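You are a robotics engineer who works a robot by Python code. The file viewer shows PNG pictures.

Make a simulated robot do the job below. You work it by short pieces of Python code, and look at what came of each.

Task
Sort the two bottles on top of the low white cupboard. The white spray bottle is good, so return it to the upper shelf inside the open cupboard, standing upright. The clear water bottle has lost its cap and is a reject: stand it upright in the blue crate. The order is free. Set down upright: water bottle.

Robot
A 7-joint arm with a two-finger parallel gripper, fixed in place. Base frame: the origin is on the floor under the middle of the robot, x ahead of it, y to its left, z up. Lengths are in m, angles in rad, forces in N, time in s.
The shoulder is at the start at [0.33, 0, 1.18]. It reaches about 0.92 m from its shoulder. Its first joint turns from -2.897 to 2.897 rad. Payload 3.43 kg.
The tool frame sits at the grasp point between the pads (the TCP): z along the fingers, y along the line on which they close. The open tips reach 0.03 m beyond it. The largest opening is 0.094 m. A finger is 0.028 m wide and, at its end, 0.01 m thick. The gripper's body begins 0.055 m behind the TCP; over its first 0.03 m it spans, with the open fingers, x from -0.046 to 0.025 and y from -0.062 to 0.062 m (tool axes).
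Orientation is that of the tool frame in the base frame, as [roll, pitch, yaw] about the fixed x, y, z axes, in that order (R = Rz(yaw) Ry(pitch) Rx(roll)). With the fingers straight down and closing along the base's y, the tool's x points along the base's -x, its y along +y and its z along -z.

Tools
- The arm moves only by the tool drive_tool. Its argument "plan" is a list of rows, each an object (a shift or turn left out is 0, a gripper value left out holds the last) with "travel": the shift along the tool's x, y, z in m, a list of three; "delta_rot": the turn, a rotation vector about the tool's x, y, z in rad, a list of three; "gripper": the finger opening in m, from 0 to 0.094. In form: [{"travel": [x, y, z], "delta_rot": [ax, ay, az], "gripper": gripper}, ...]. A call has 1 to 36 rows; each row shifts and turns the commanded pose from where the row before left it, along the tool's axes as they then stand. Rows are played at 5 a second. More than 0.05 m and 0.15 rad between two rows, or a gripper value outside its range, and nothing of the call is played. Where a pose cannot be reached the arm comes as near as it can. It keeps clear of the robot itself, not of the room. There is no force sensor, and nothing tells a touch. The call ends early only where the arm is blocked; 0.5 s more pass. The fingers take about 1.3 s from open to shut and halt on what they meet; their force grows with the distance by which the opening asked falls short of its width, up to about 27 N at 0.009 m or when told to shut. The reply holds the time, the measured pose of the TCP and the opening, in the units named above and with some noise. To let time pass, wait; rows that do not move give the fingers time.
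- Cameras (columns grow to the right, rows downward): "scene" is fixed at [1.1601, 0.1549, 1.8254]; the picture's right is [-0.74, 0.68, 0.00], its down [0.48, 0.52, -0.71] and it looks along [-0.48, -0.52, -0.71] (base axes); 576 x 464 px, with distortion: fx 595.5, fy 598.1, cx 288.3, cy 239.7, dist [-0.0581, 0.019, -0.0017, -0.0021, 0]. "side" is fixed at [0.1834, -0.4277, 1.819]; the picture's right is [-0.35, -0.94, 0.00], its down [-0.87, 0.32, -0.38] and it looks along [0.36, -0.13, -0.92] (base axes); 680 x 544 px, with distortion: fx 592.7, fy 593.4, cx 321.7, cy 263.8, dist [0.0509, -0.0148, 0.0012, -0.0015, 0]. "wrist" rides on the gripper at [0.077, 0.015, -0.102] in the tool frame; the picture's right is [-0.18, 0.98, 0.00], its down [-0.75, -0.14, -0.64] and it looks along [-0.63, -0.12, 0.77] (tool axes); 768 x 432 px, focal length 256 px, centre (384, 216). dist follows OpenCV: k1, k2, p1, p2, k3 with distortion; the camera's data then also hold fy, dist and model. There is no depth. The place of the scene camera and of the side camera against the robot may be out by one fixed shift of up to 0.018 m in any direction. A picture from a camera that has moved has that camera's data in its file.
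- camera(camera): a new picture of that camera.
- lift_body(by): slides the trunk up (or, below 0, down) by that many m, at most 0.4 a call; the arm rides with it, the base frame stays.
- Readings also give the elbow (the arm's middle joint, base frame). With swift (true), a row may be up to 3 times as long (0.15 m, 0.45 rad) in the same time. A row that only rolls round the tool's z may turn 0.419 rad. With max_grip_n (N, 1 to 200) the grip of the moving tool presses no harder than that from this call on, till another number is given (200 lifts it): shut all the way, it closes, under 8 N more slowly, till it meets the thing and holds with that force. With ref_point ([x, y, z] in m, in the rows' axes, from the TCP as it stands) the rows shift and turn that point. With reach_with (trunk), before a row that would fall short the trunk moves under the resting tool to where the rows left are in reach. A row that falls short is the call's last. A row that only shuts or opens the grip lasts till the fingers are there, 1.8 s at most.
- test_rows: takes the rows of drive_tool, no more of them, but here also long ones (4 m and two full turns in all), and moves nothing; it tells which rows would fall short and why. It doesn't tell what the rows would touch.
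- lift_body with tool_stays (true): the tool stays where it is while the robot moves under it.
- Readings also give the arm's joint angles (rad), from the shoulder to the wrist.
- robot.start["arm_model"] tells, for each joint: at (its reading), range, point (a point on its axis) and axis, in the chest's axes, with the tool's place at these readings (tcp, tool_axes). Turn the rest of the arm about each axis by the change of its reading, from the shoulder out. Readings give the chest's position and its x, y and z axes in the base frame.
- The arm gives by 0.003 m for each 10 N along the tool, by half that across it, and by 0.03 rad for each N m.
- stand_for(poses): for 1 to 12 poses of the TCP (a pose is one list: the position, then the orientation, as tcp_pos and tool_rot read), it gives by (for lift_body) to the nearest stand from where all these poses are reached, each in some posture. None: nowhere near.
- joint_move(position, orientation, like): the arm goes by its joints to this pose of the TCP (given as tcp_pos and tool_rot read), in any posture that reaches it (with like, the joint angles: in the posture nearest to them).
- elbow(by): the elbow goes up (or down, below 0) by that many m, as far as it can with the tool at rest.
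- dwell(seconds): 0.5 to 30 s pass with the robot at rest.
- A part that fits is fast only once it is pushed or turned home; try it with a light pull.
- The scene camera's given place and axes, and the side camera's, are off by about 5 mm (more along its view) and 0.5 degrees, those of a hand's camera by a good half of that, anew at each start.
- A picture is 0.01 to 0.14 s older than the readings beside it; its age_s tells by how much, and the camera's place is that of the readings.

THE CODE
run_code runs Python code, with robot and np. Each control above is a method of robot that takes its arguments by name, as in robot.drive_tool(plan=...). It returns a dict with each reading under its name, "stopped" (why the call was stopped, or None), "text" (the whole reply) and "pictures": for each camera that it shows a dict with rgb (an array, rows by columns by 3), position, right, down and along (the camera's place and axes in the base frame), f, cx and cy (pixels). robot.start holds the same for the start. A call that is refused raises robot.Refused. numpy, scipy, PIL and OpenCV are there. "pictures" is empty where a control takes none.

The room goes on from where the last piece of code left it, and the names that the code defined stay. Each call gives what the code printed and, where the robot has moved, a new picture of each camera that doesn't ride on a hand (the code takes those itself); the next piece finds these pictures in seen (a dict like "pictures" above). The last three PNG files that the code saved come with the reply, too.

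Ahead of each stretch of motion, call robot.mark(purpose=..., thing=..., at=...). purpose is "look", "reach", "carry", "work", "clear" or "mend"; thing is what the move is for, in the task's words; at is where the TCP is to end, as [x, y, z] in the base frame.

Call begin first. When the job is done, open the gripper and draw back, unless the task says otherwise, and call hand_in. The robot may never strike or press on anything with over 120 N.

Request:
begin()

```text
The code runs in /workdir/runs/start0.
time_s: 0.0
tcp_pos: [0.2924, -0.3737, 1.1427]
tool_rot: [-3.14, -0.001, -3.14]
opening: 0.0942
joint angles: [0.7, 1.721, 1.211, 1.925, -1.845, -1.848, -2.693]
elbow: [0.5851, -0.2593, 1.249]
trunk travel left (down, up): [-0.375, 0.235]
chest position: [0.3301, 0.0012, 1.18]
chest axes: [[1.0, 0.0004, -0.0001], [-0.0004, 1.0, 0.0001], [0.0001, -0.0001, 1.0]]
at 0 s; pictures: scene, side
```

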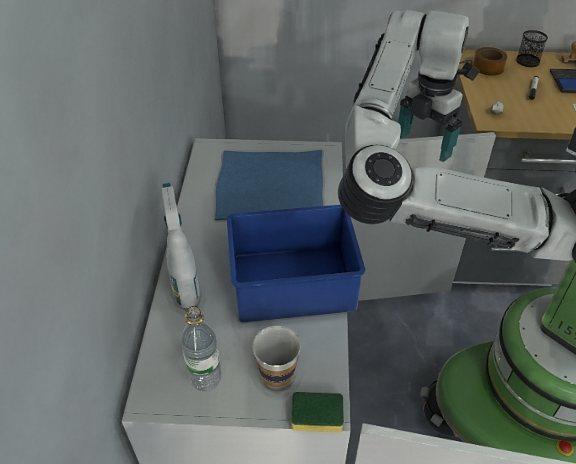

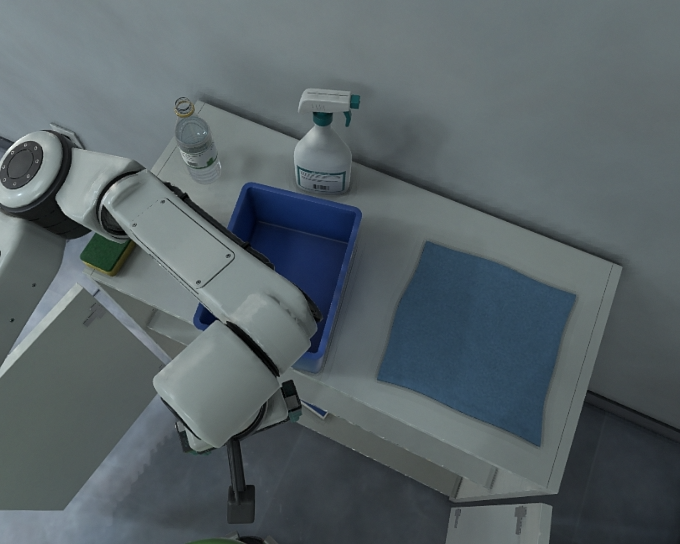

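```python
import json, cv2
from PIL import Image
s=robot.start
for k,v in s.items():
    if k=='pictures':
        for c,p in v.items():
            print(c,{a:(b if a!='rgb' else b.shape) for a,b in p.items()})
    else: print(k,':',v)
w=robot.camera(camera='wrist')
print({a:(b if a!='rgb' else b.shape) for a,b in w['pictures']['wrist'].items()})
def save(img,name,sc=2,box=None):
    im=Image.fromarray(np.asarray(img).astype(np.uint8))
    if box: im=im.crop(box)
    im=im.resize((int(im.width*sc),int(im.height*sc)),Image.LANCZOS); im.save(name)
save(s['pictures']['scene']['rgb'],'scene0.png',2.4)
save(s['pictures']['side']['rgb'],'side0.png',2)
save(w['pictures']['wrist']['rgb'],'wrist0.png',2)
```

```text
stopped : None
text : time_s: 0.0
tcp_pos: [0.2924, -0.3737, 1.1427]
tool_rot: [-3.14, -0.001, -3.14]
opening: 0.0942
joint angles: [0.7, 1.721, 1.211, 1.925, -1.845, -1.848, -2.693]
elbow: [0.5851, -0.2593, 1.249]
trunk travel left (down, up): [-0.375, 0.235]
chest position: [0.3301, 0.0012, 1.18]
chest axes: [[1.0, 0.0004, -0.0001], [-0.0004, 1.0, 0.0001], [0.0001, -0.0001, 1.0]]
time_s : 0.0
tcp_pos : [0.2924, -0.3737, 1.1427]
tool_rot : [-3.14, -0.001, -3.14]
opening : 0.0942
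joint angles : [0.7, 1.721, 1.211, 1.925, -1.845, -1.848, -2.693]
elbow : [0.5851, -0.2593, 1.249]
trunk travel left (down, up) : [-0.375, 0.235]
chest position : [0.3301, 0.0012, 1.18]
chest axes : [[1.0, 0.0004, -0.0001], [-0.0004, 1.0, 0.0001], [0.0001, -0.0001, 1.0]]
scene {'position': array([1.1601, 0.1549, 1.8254]), 'right': array([-0.7367,  0.6762,  0.    ]), 'down': array([ 0.4782,  0.521 , -0.7071]), 'along': array([-0.4781, -0.5209, -0.7071]), 'f': 595.5, 'cx': 288.3, 'cy': 239.7, 'fy': 598.1, 'dist': array([-0.0581,  0.019 , -0.0017, -0.0021,  0.    ]), 'model': 'radial', 'age_s': 0.075, 'rgb': (464, 576, 3)}
wrist {'position': array([ 0.2157, -0.3577,  1.2457]), 'right': array([ 1.840e-01,  9.829e-01, -8.000e-04]), 'down': array([ 0.7535, -0.1405,  0.6422]), 'along': array([ 0.6312, -0.1189, -0.7664]), 'f': 256.2, 'cx': 384.0, 'cy': 216.0, 'age_s': 0.023, 'rgb': (432, 768, 3)}
side {'position': array([ 0.1834, -0.4277,  1.819 ]), 'right': array([-0.346 , -0.9382,  0.    ]), 'down': array([-0.867 ,  0.3198, -0.3822]), 'along': array([ 0.3586, -0.1322, -0.9241]), 'f': 592.7, 'cx': 321.7, 'cy': 263.8, 'fy': 593.4, 'dist': array([ 0.0509, -0.0148,  0.0012, -0.0015,  0.    ]), 'model': 'radial', 'age_s': 0.112, 'rgb': (544, 680, 3)}
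arm_model : {'at': [0.70058, 1.72055, 1.21178, 1.92527, -1.84534, -1.84848, -2.69234], 'range': [[-2.86234, 2.86234], [-1.15192, 2.16421], [-2.56563, 2.56563], [0.03491, 2.56563], [-2.86234, 2.86234], [-2.00713, 2.00713], [-3.00197, 3.00197]], 'point': [[-0.0002, 0.0001, 0.1003], [-0.0002, 0.0001, 0.0003], [0.084, -0.0709, 0.0169], [0.2561, -0.262, 0.0687], [0.1831, -0.3373, 0.1073], [-0.0387, -0.3727, 0.1686], [-0.0387, -0.3727, 0.0986]], 'axis': [[0.0001, -0.0001, -1.0], [-0.6447, -0.7644, 0.0], [0.7558, -0.6375, 0.1494], [-0.1196, -0.3587, -0.9257], [-0.866, -0.4182, 0.274], [-0.4349, 0.9005, 0.0], [0.0001, 0.0, -1.0]], 'slides': [False, False, False, False, False, False, False], 'tcp': [-0.0387, -0.3727, -0.0364], 'tool_axes': [[-1.0, -0.0006, -0.0001], [-0.0006, 1.0, 0.0], [0.0001, 0.0, -1.0]]}
{'position': array([ 0.2157, -0.3577,  1.2457]), 'right': array([ 1.840e-01,  9.829e-01, -8.000e-04]), 'down': array([ 0.7535, -0.1405,  0.6422]), 'along': array([ 0.6312, -0.1189, -0.7664]), 'f': 256.2, 'cx': 384.0, 'cy': 216.0, 'age_s': 0.023, 'rgb': (432, 768, 3)}
at 0 s; pictures: scene0.png, side0.png, wrist0.png
```

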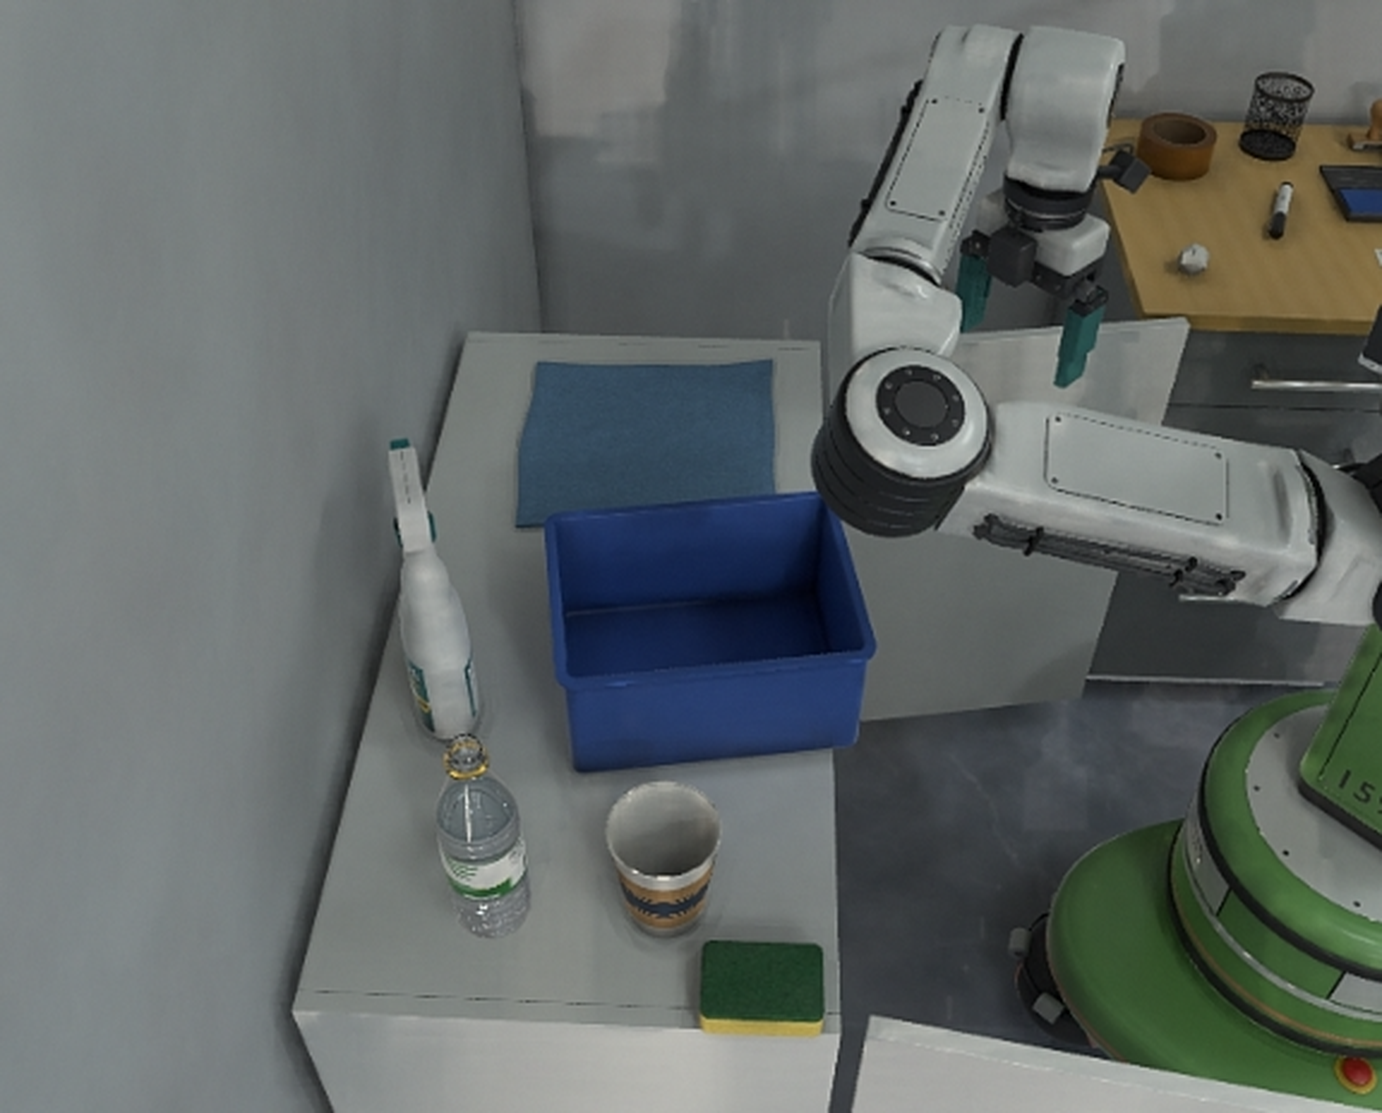

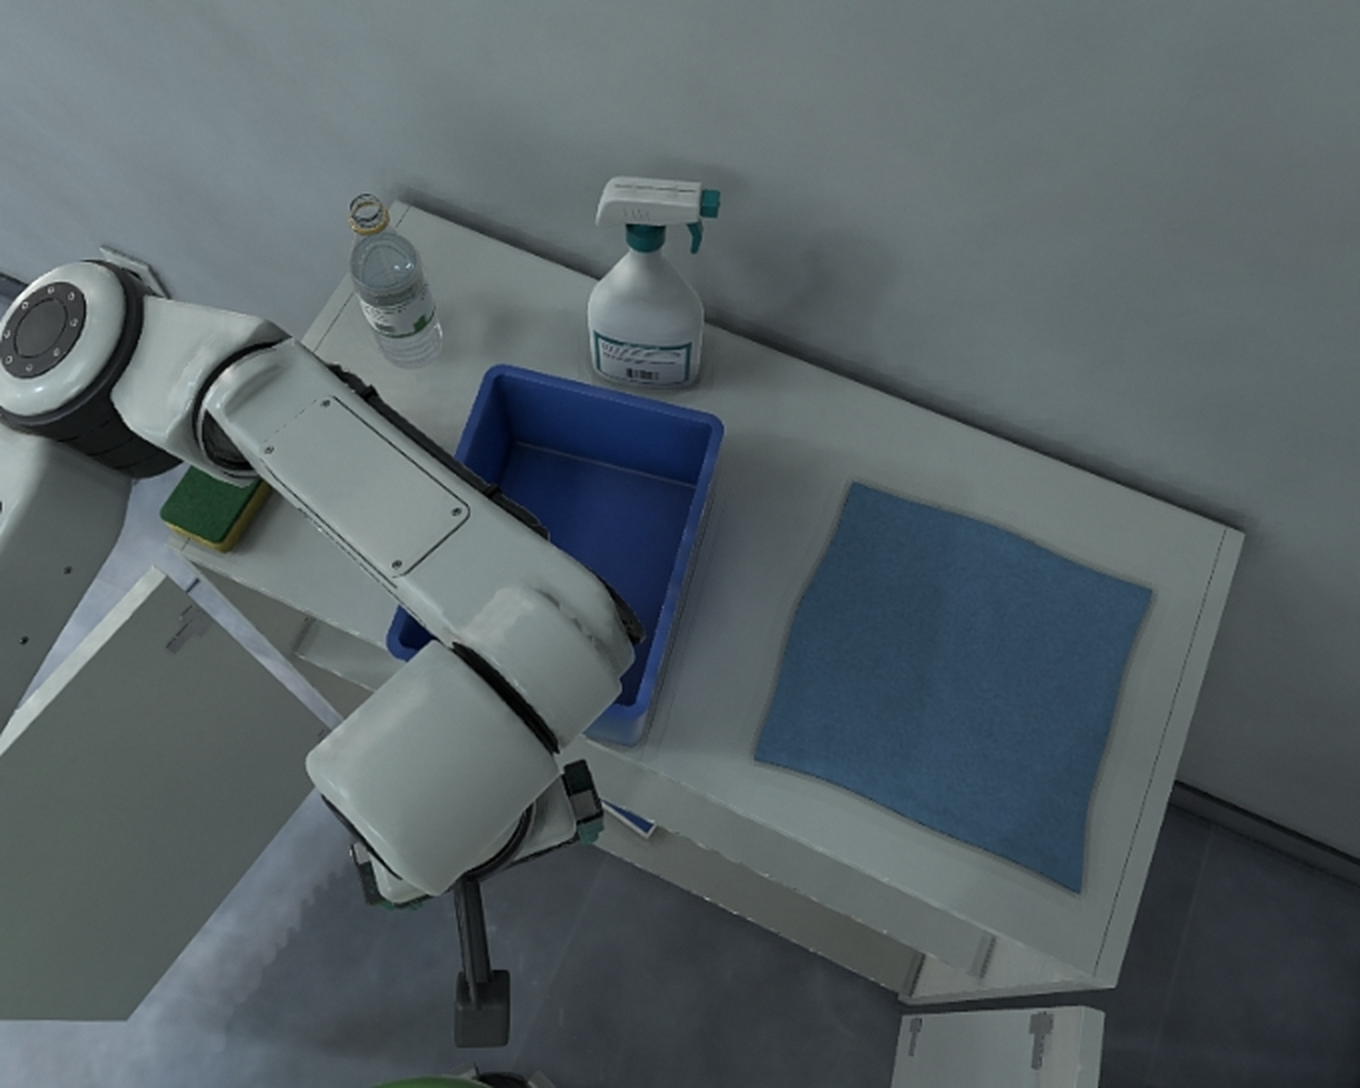

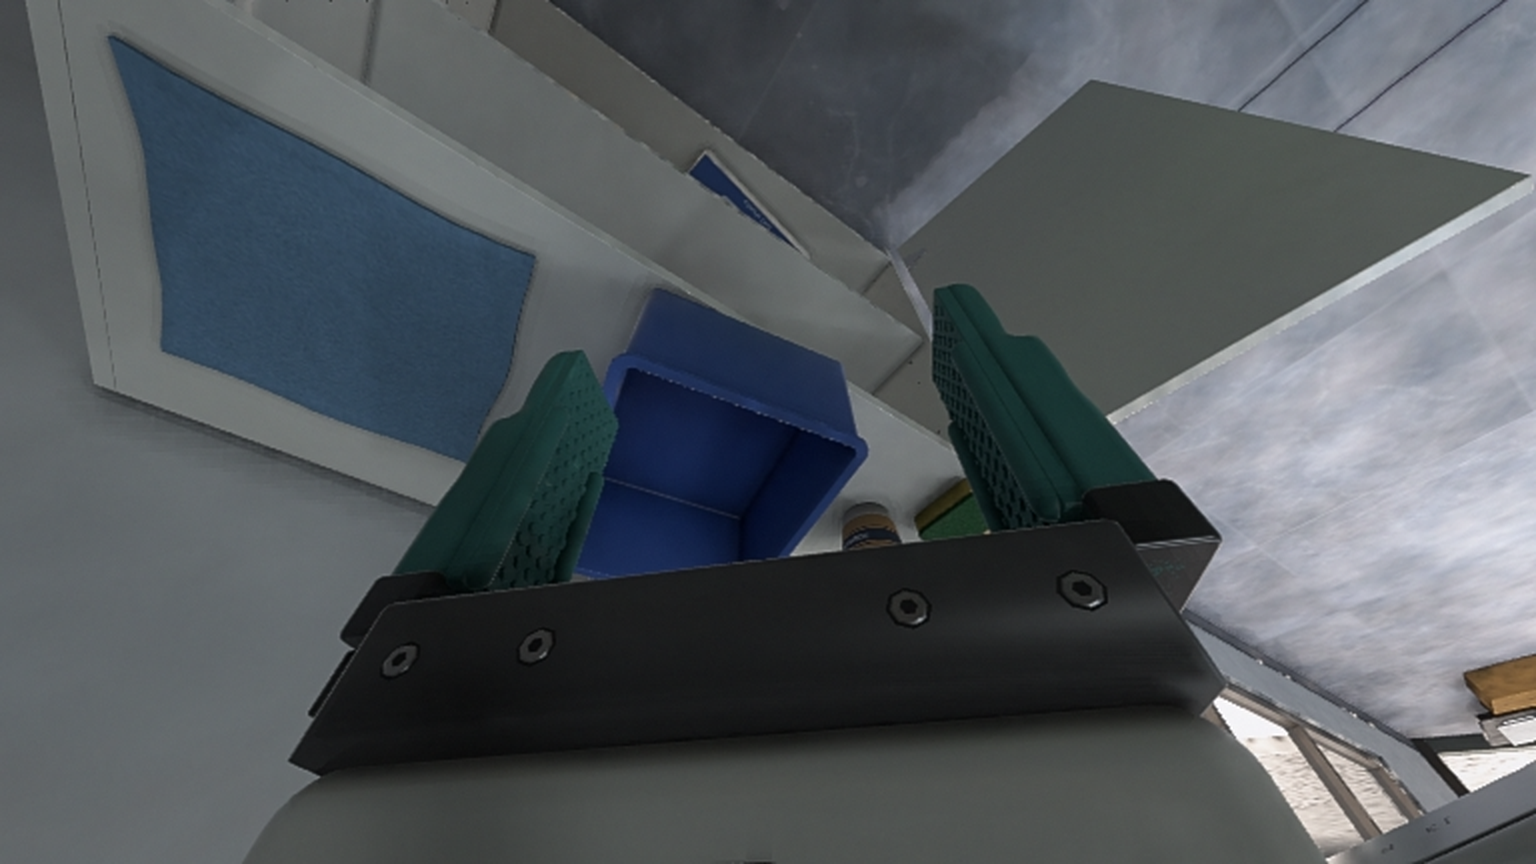

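```python
from scipy.spatial.transform import Rotation as Rot
from PIL import ImageDraw
def Kof(c): return np.array([[c['f'],0,c['cx']],[0,c.get('fy',c['f']),c['cy']],[0,0,1.]])
def ray(c,u,v):
    d=np.asarray(c.get('dist',np.zeros(5)),float)
    p=cv2.undistortPoints(np.array([[[u,v]]],float),Kof(c),d)[0,0]
    r=p[0]*np.array(c['right'])+p[1]*np.array(c['down'])+np.array(c['along'])
    return np.array(c['position'],float), r/np.linalg.norm(r)
def proj(c,P):
    P=np.atleast_2d(P).astype(float)-c['position']
    Q=np.stack([P@c['right'],P@c['down'],P@c['along']],1)
    d=np.asarray(c.get('dist',np.zeros(5)),float)
    return cv2.projectPoints(Q,np.zeros(3),np.zeros(3),Kof(c),d)[0][:,0]
def tri(*obs):
    A=np.zeros((3,3));b=np.zeros(3);rs=[]
    for c,u,v in obs:
        o,r=ray(c,u,v);M=np.eye(3)-np.outer(r,r);A+=M;b+=M@o;rs.append((o,M))
    P=np.linalg.solve(A,b)
    return P,[round(float(np.linalg.norm(M@(P-o))),4) for o,M in rs]
def onz(c,u,v,z):
    o,r=ray(c,u,v);return o+r*(z-o[2])/r[2]
def crop(img,name,box,sc,step=20,gain=1.0,pts=None):
    a=np.clip(np.asarray(img).astype(float)*gain,0,255).astype(np.uint8)
    im=Image.fromarray(a).crop(box)
    im=im.resize((int(im.width*sc),int(im.height*sc)),Image.BICUBIC)
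    d=ImageDraw.Draw(im)
    for x in range((box[0]//step+1)*step,box[2],step):
        X=(x-box[0]+.5)*sc; d.line([X,0,X,8],fill=(255,255,0)); d.text((X+2,8),str(x),fill=(255,255,0))
    for y in range((box[1]//step+1)*step,box[3],step):
        Y=(y-box[1]+.5)*sc; d.line([0,Y,8,Y],fill=(255,255,0)); d.text((10,Y-4),str(y),fill=(255,255,0))
    if pts is not None:
        for p in pts:
            X=(p[0]-box[0]+.5)*sc;Y=(p[1]-box[1]+.5)*sc
            d.ellipse([X-1.5,Y-1.5,X+1.5,Y+1.5],fill=(255,0,0))
    im.save(name)
np.set_printoptions(precision=4,suppress=True)
SC=s['pictures']['scene'];SD=s['pictures']['side'];W0=s['pictures']['wrist']
def sc(x,y): return (SC,x/2.4-.3,y/2.4-.3)
def sd(x,y): return (SD,x/2-.25,y/2-.25)
def w0(x,y): return (W0,x/2-.25,y/2-.25)
for n,o in {
 'backR':[sc(468,332),sd(1245,532),w0(94,385)],
 'frontR':[sc(820,340),sd(1116,987)],
 'backL':[sc(293,1012),sd(396,200)],
 'frontL':[sc(841,1034),sd(166,546)],
 'cloth1':[sc(537,362),sd(1152,591),w0(162,350)],
 'cloth2':[sc(773,360),sd(1081,893),w0(109,36)],
 'cloth3':[sc(516,526),sd(853,482)],
 'cloth4':[sd(755,758),w0(535,256)],
 'wtop':[sc(465,748),sd(367,209)],
 'nozzle':[sc(399,441),sd(720,196)],
 'crateBR':[sc(548,516),sd(722,418)],
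 'crateBL':[sc(558,684),sd(492,366)],
 'crateFL':[sc(874,654),sd(388,651),w0(866,448)],
 'crateFR':[sd(643,716),w0(618,354)],
 'doorLbot':[sd(130,1019),w0(1091,80)],
 'doorRtop':[sc(1189,320),sc(1189,320)][:1]+[sd(1100,1100)],
 }.items(): print(n,*tri(*o))
crop(SC['rgb'],'a.png',(110,160,380,464),4,gain=1.2)
crop(SD['rgb'],'b.png',(150,70,390,230),6,gain=1.4)
crop(W0['rgb'],'c.png',(60,0,500,240),3.4,gain=1.8)
```

```text
backR [ 0.385  -1.0913  0.8067] [0.004, 0.0042, 0.0059]
frontR [ 0.0816 -0.7895  0.8026] [0.0015, 0.0015]
backL [ 1.0216 -0.46    0.7936] [0.0009, 0.0009]
frontL [ 0.717  -0.1559  0.7946] [0.0006, 0.0006]
cloth1 [ 0.3628 -0.9832  0.8084] [0.0033, 0.0042, 0.005]
cloth2 [ 0.1525 -0.7984  0.8056] [0.0024, 0.0027, 0.0035]
cloth3 [ 0.5548 -0.7759  0.8028] [0.0019, 0.0019]
cloth4 [ 0.3442 -0.5884  0.8062] [0.0004, 0.0004]
wtop [ 0.8466 -0.4287  1.0073] [0.0011, 0.0011]
nozzle [ 0.7181 -0.6882  1.0635] [0.0002, 0.0002]
crateBR [ 0.6002 -0.652   0.9299] [0.0006, 0.0006]
crateBL [ 0.7186 -0.4871  0.9264] [0.0027, 0.0027]
crateFL [ 0.5035 -0.3324  0.9305] [0.0016, 0.0031, 0.0027]
crateFR [ 0.3851 -0.5005  0.9272] [0.0009, 0.0009]
doorLbot [0.4247 0.1908 0.1349] [0.0012, 0.0012]
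doorRtop [ 0.0211 -0.5208  1.031 ] [0.1455, 0.1455]
at 0 s; pictures: a.png, b.png, c.png
```

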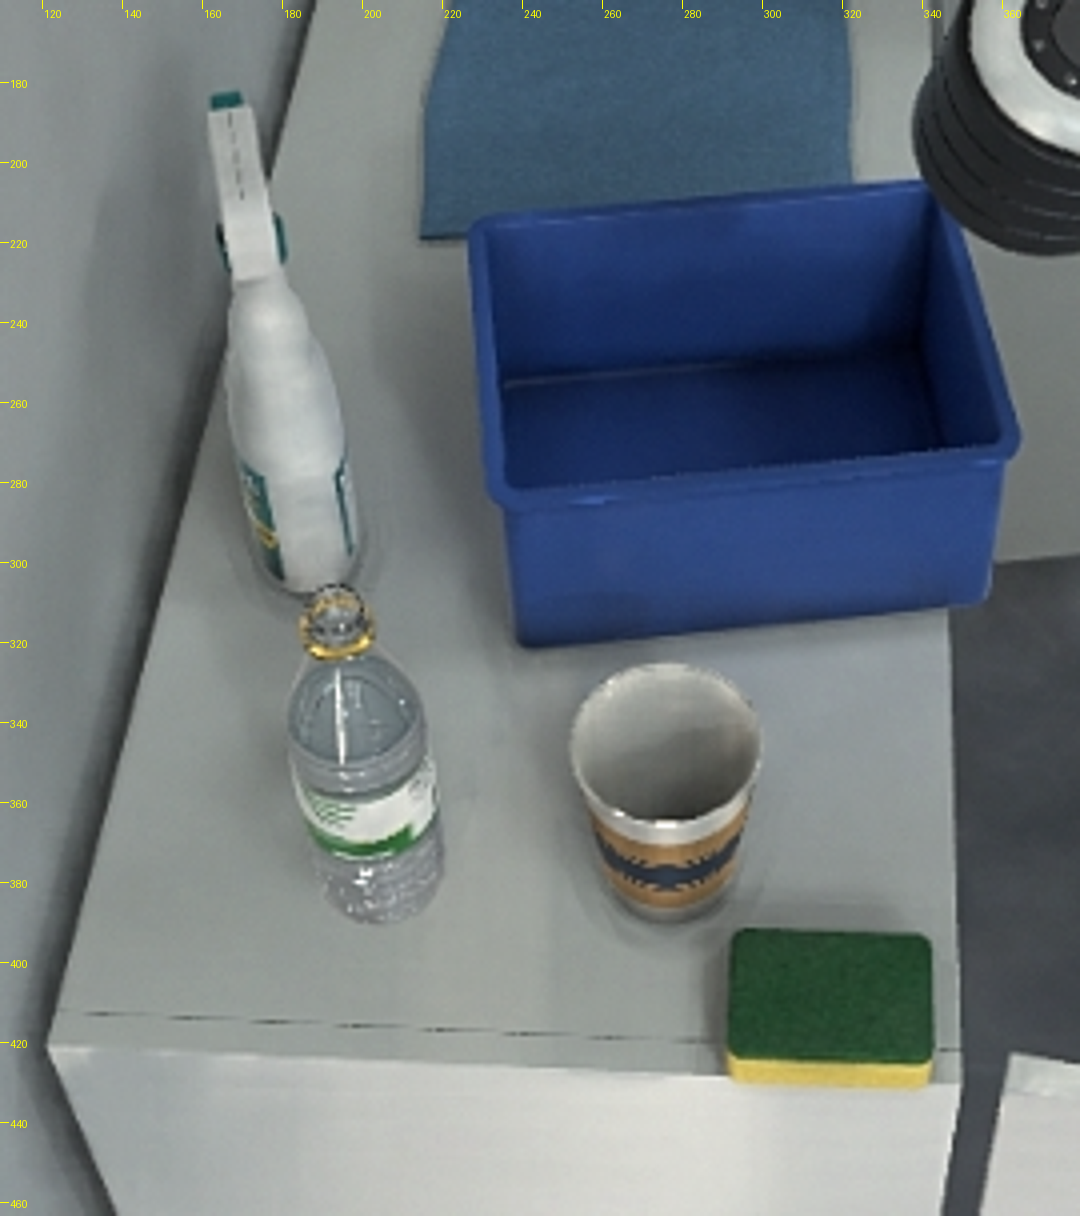

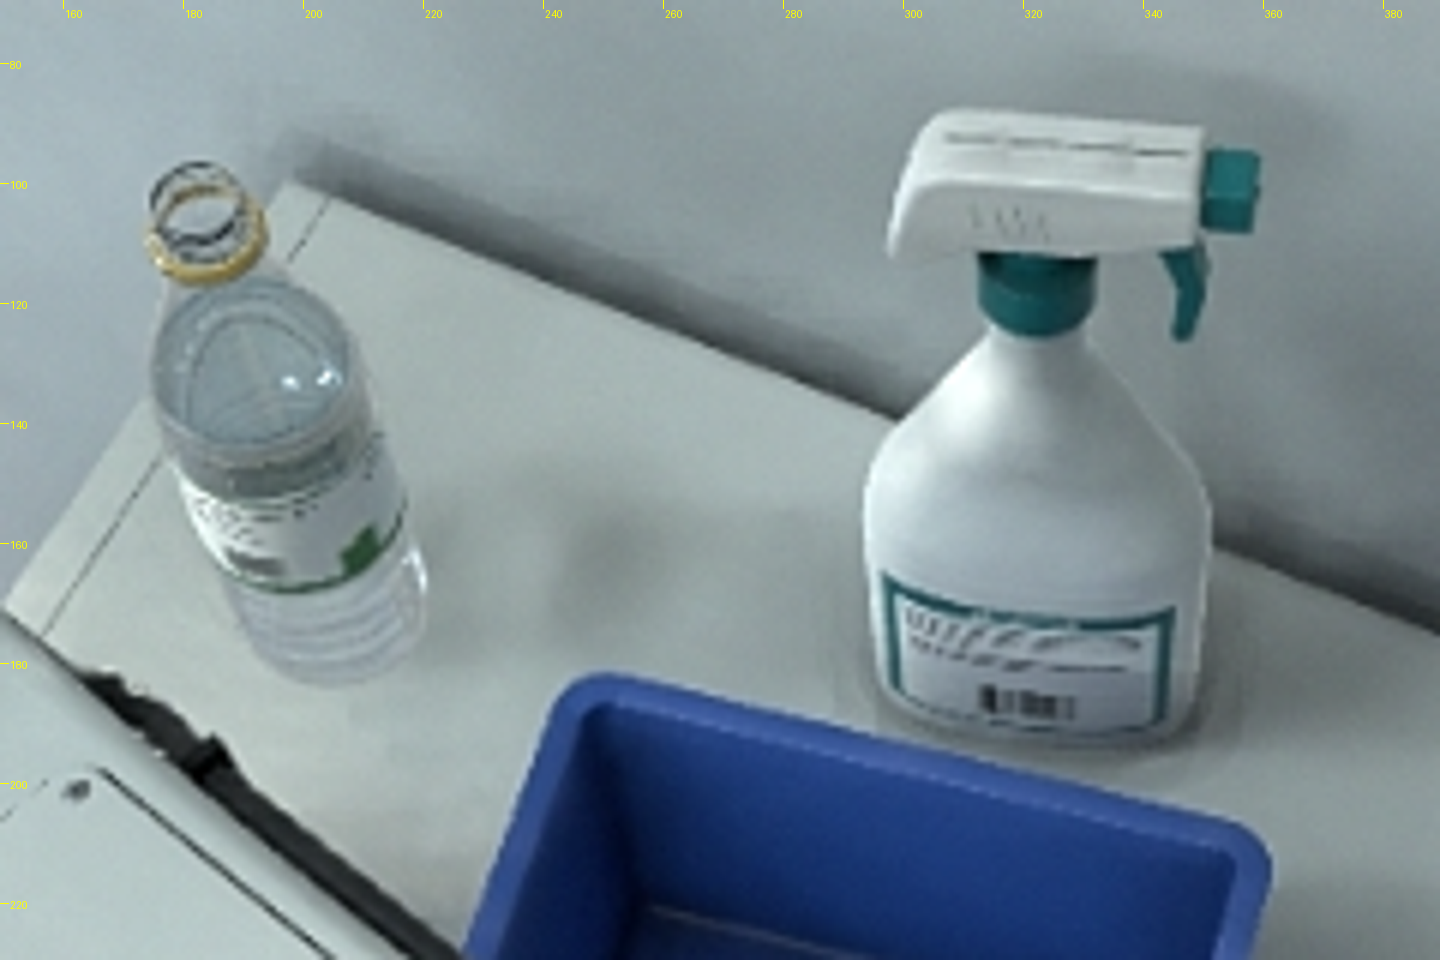

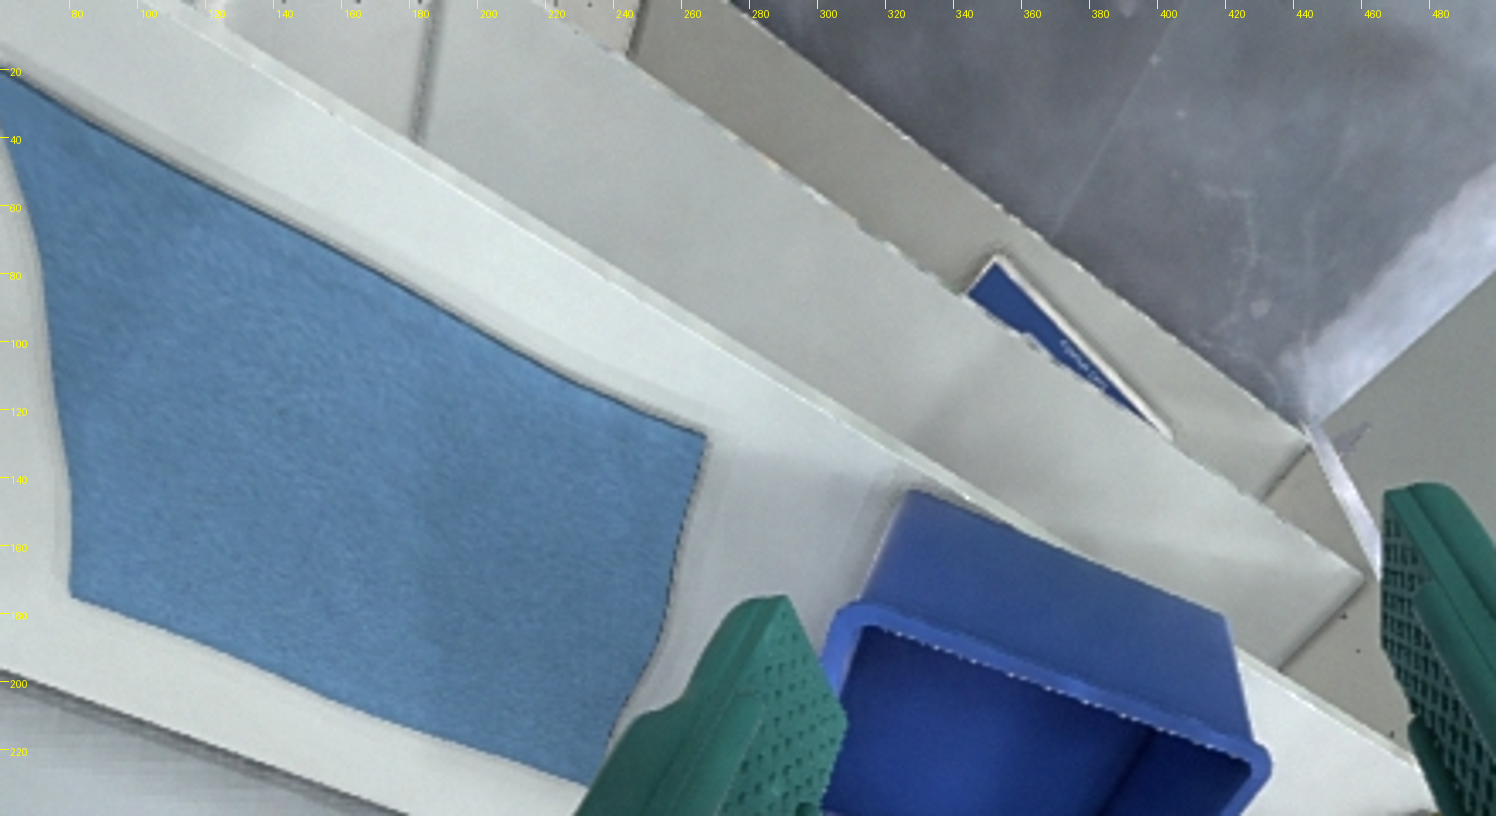

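```python
O=np.array([0.0816,-0.7895,0]); ea=np.array([0.708,0.706,0]);ea/=np.linalg.norm(ea); ed=np.array([ea[1],-ea[0],0]); ez=np.array([0,0,1.])
def cup(P): P=np.asarray(P)-O; return np.array([P@ea,P@ed,P[2]])
def base(a,d,z): return O+a*ea+d*ed+z*ez
print('shoulder',cup([.33,0,1.18]),'tcp',cup(s['tcp_pos']),'elbow',cup(s['elbow']))
crop(SD['rgb'],'a.png',(280,370,600,544),4.5,gain=1.6)
crop(SD['rgb'],'b.png',(40,220,240,400),6,gain=1.6)
P,e=tri(sd(298,654),(W0,460.5,169.5));print('shelfL',cup(P),e)
def onplane(c,u,v,ax,val):
    o,r=ray(c,u,v); e=[ea,ed,ez][ax]; t=(val-(o-O)@e)/(r@e); return cup(o+t*r)
print(onplane(W0,460.5,169.5,0,.879),onplane(W0,445,129,0,.879))
print(onplane(*sd(978,975),0,.018),onplane(*sd(905,992),0,.018))
print(onplane(*sd(298,654),0,.879))
print(onplane(W0,244,16,0,.018),onplane(W0,181,41,0,.018),onplane(W0,186,0,0,.018))
for n,p in dict(wtop=[0.8466,-0.4287,1.0073],noz=[0.7181,-0.6882,1.0635],cBR=[0.6002,-0.652,0.93],cBL=[0.7186,-0.4871,0.9264],cFL=[0.5035,-0.3324,0.9305],cFR=[0.3851,-0.5005,0.9272],dLb=[0.4247,0.1908,0.1349]).items(): print(n,cup(p))
print('doorL top outer',cup(onz(*w0(1530,176),.8)),'doorR top outer',cup(onz(*sc(1189,320),.8)),cup(onz(*sd(1102,1009),.8)),cup(onz(*sc(870,1017),.8)),cup(onz(*sc(1382,1112),.8)))
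```

```text
shoulder [ 0.7334 -0.3837  1.18  ] tcp [ 0.4429 -0.1456  1.1427] elbow [ 0.7309 -0.0199  1.249 ]
shelfL [0.8623 0.0051 0.4742] [0.0014, 0.0014]
[0.879  0.0114 0.4477] [ 0.879  -0.0009  0.0999]
[0.018  0.0136 0.4284] [0.018  0.0038 0.052 ]
[0.879  0.0126 0.4299]
[0.018  0.0989 0.1111] [0.018  0.1449 0.462 ] [0.018  0.0483 0.4661]
wtop [0.7965 0.2847 1.0073]
noz [0.5222 0.3777 1.0635]
cBR [0.4643 0.2688 0.93  ]
cBL [0.6646 0.2357 0.9264]
cFL [ 0.6215 -0.0258  0.9305]
cFR [0.419  0.0097 0.9272]
dLb [ 0.9351 -0.4519  0.1349]
doorL top outer [ 0.9608 -0.4679  0.8   ] doorR top outer [-0.0703 -0.4618  0.8   ] [ 0.0052 -0.0213  0.8   ] [ 0.8847 -0.0219  0.8   ] [ 0.9506 -0.4051  0.8   ]
at 0 s; pictures: a.png, b.png
```

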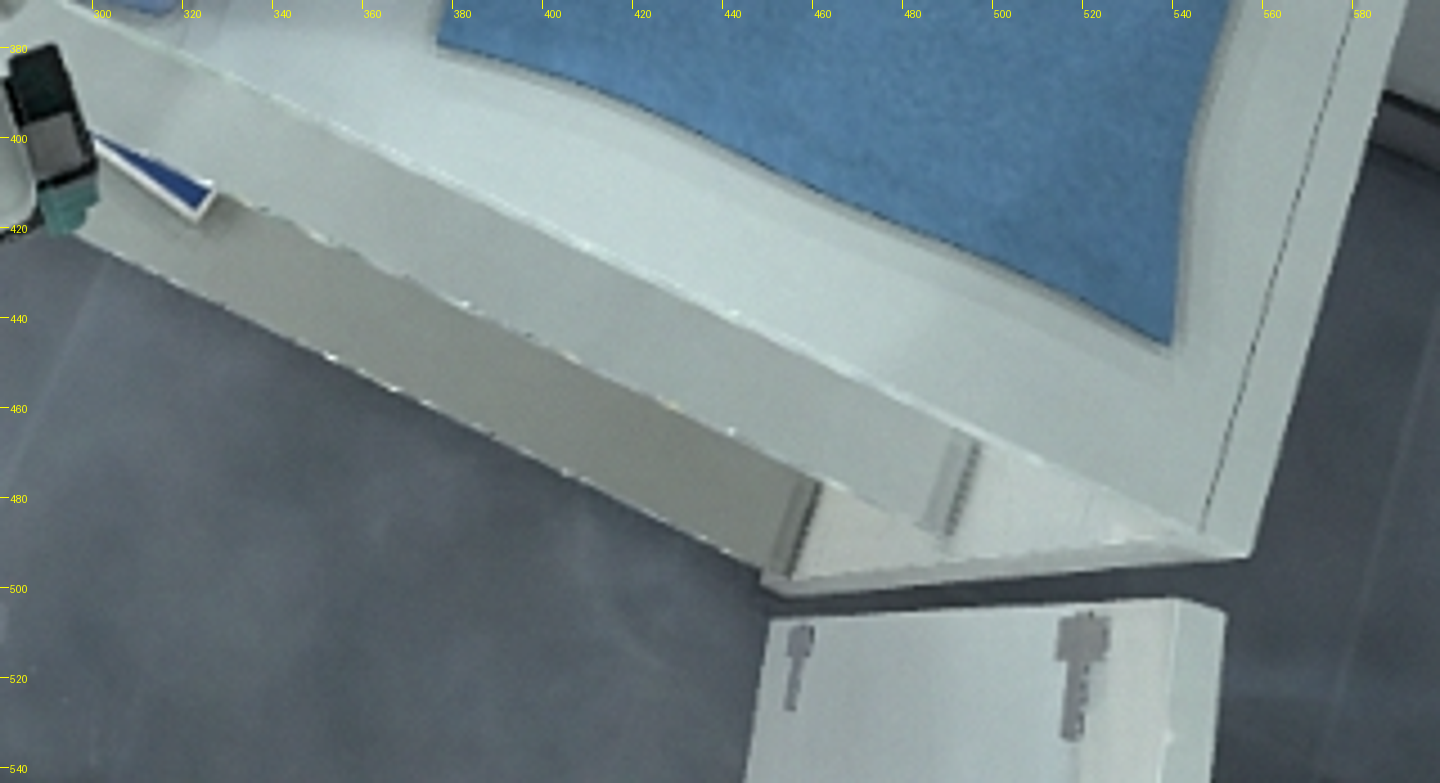

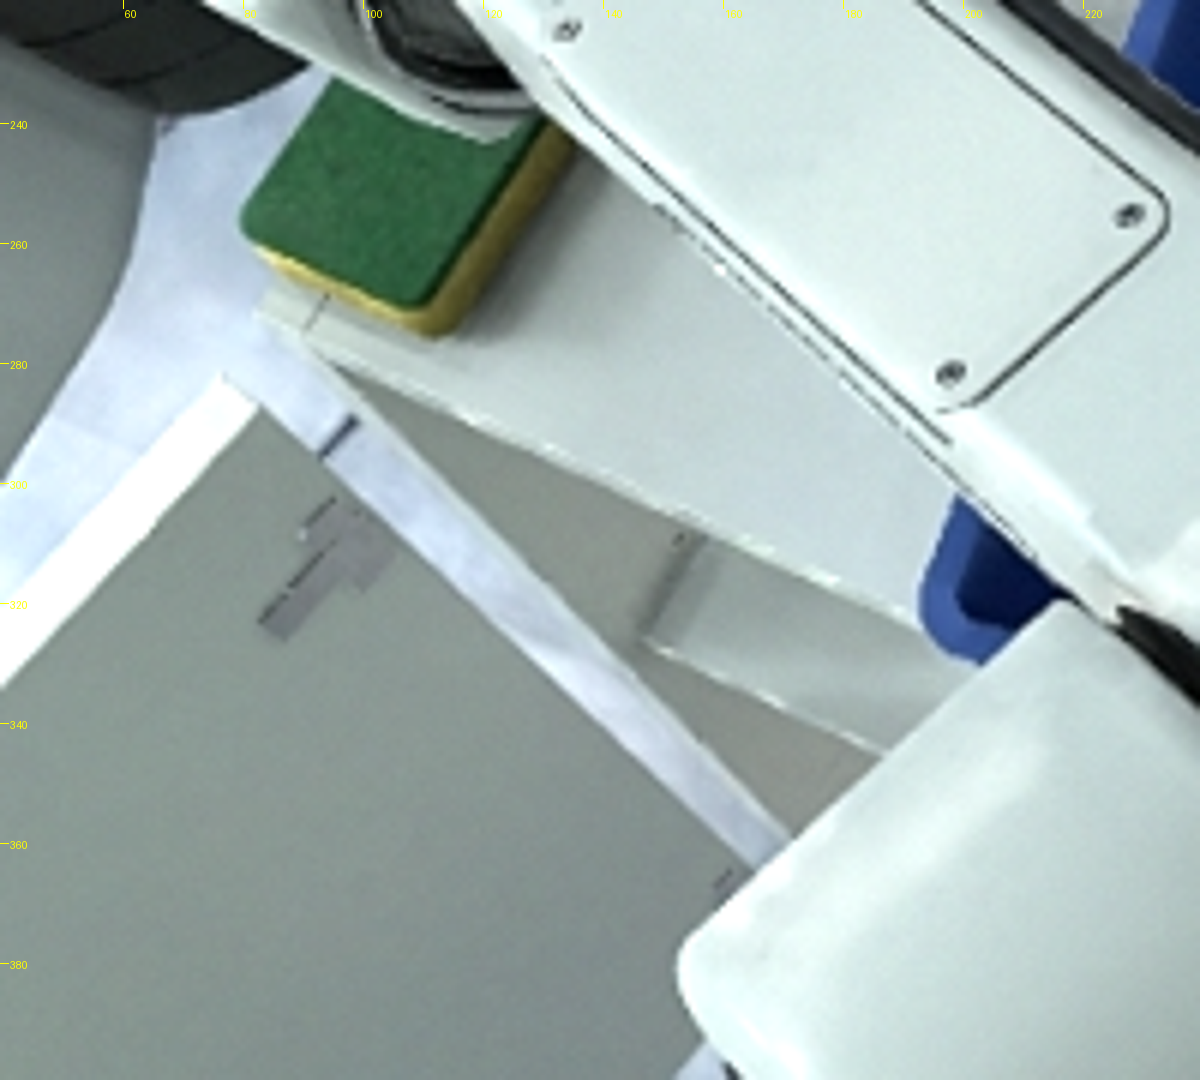

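```python
from scipy.optimize import least_squares
am=s['arm_model']; Q0=np.array(am['at']); AX=np.array(am['axis']); AX/=np.linalg.norm(AX,axis=1)[:,None]; PT=np.array(am['point']); RG=np.array(am['range'])
TA=np.array(am['tool_axes']).T; TA=Rot.from_matrix(TA).as_matrix(); TP=np.array(am['tcp'])
def fk(q,cz=1.18):
    R=np.eye(3);t=np.array([.3301,.0,cz]);pts=[];axs=[]
    for i in range(7):
        pts.append(R@PT[i]+t);axs.append(R@AX[i])
        Ri=Rot.from_rotvec(AX[i]*(q[i]-Q0[i])).as_matrix()
        t=t+R@(PT[i]-Ri@PT[i]);R=R@Ri
    return R@TP+t,R@TA,np.array(pts),np.array(axs)
p,R,pts,axs=fk(np.zeros(7));print(p,R,pts,axs,sep='\n')
# spray bottle
for n,o in {'seam front':[(SC,166.6,187.3),(SD,348.5,94.6)],'seam rear':[(SC,169.8,209.5),(SD,306.5,92)],'rear low':[(SC,172.7,228.5),(SD,298,107)],'wtop':[(SC,193.3,311.3),(SD,182.5,102.8)],'wring':[(SC,193.5,316),(SD,183.8,108.3)]}.items():
    P,e=tri(*o);print(n,cup(P),e)
print('cup rim',[cup(onz(SC,275.7,345.5,z)) for z in (.89,.91,.93)],'cup bottom front',cup(onz(SC,276,390,.797)))
print('w bottom near',cup(onz(SC,205,390,.797)),cup(onz(SD,205,183.5,.797)))
print('s bottom near',cup(onz(SC,187,307,.80)),cup(onz(SD,323,193.5,.80)))
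crop(SC['rgb'],'a.png',(150,175,230,315),8,step=10,gain=1.2)
crop(SC['rgb'],'b.png',(165,295,245,400),10,step=10,gain=1.2)
crop(SC['rgb'],'c.png',(330,0,576,300),4,gain=1.3)
```

```text
[ 0.33   -0.0646  0.2753]
[[-1.      0.0003  0.0001]
 [ 0.0003  1.     -0.    ]
 [-0.0001 -0.     -1.    ]]
[[ 0.3299  0.0001  1.2803]
 [ 0.3299  0.0001  1.1803]
 [ 0.3299  0.0001  1.0689]
 [ 0.3674  0.      0.8093]
 [ 0.33    0.      0.704 ]
 [ 0.33   -0.0646  0.4803]
 [ 0.33   -0.0646  0.4103]]
[[ 0.0001 -0.0001 -1.    ]
 [-0.0001 -1.      0.0001]
 [ 0.0002 -0.0001 -1.    ]
 [-0.0001 -1.      0.0002]
 [ 0.0001 -0.0001 -1.    ]
 [-0.0002 -1.      0.0001]
 [ 0.0001 -0.     -1.    ]]
seam front [0.5393 0.3725 1.068 ] [0.0002, 0.0002]
seam rear [0.6015 0.3536 1.065 ] [0.0018, 0.0018]
rear low [0.6149 0.3495 1.0272] [0.0032, 0.0032]
wtop [0.7978 0.2849 1.0095] [0.0007, 0.0007]
wring [0.7982 0.2851 0.996 ] [0.0017, 0.0017]
cup rim [array([0.7787, 0.1454, 0.89  ]), array([0.7927, 0.1443, 0.91  ]), array([0.8066, 0.1432, 0.93  ])] cup bottom front [0.8186 0.1438 0.797 ]
w bottom near [0.8249 0.2828 0.797 ] [0.7856 0.258  0.797 ]
s bottom near [0.6238 0.3507 0.8   ] [0.5647 0.3341 0.8   ]
at 0 s; pictures: a.png, b.png, c.png
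```

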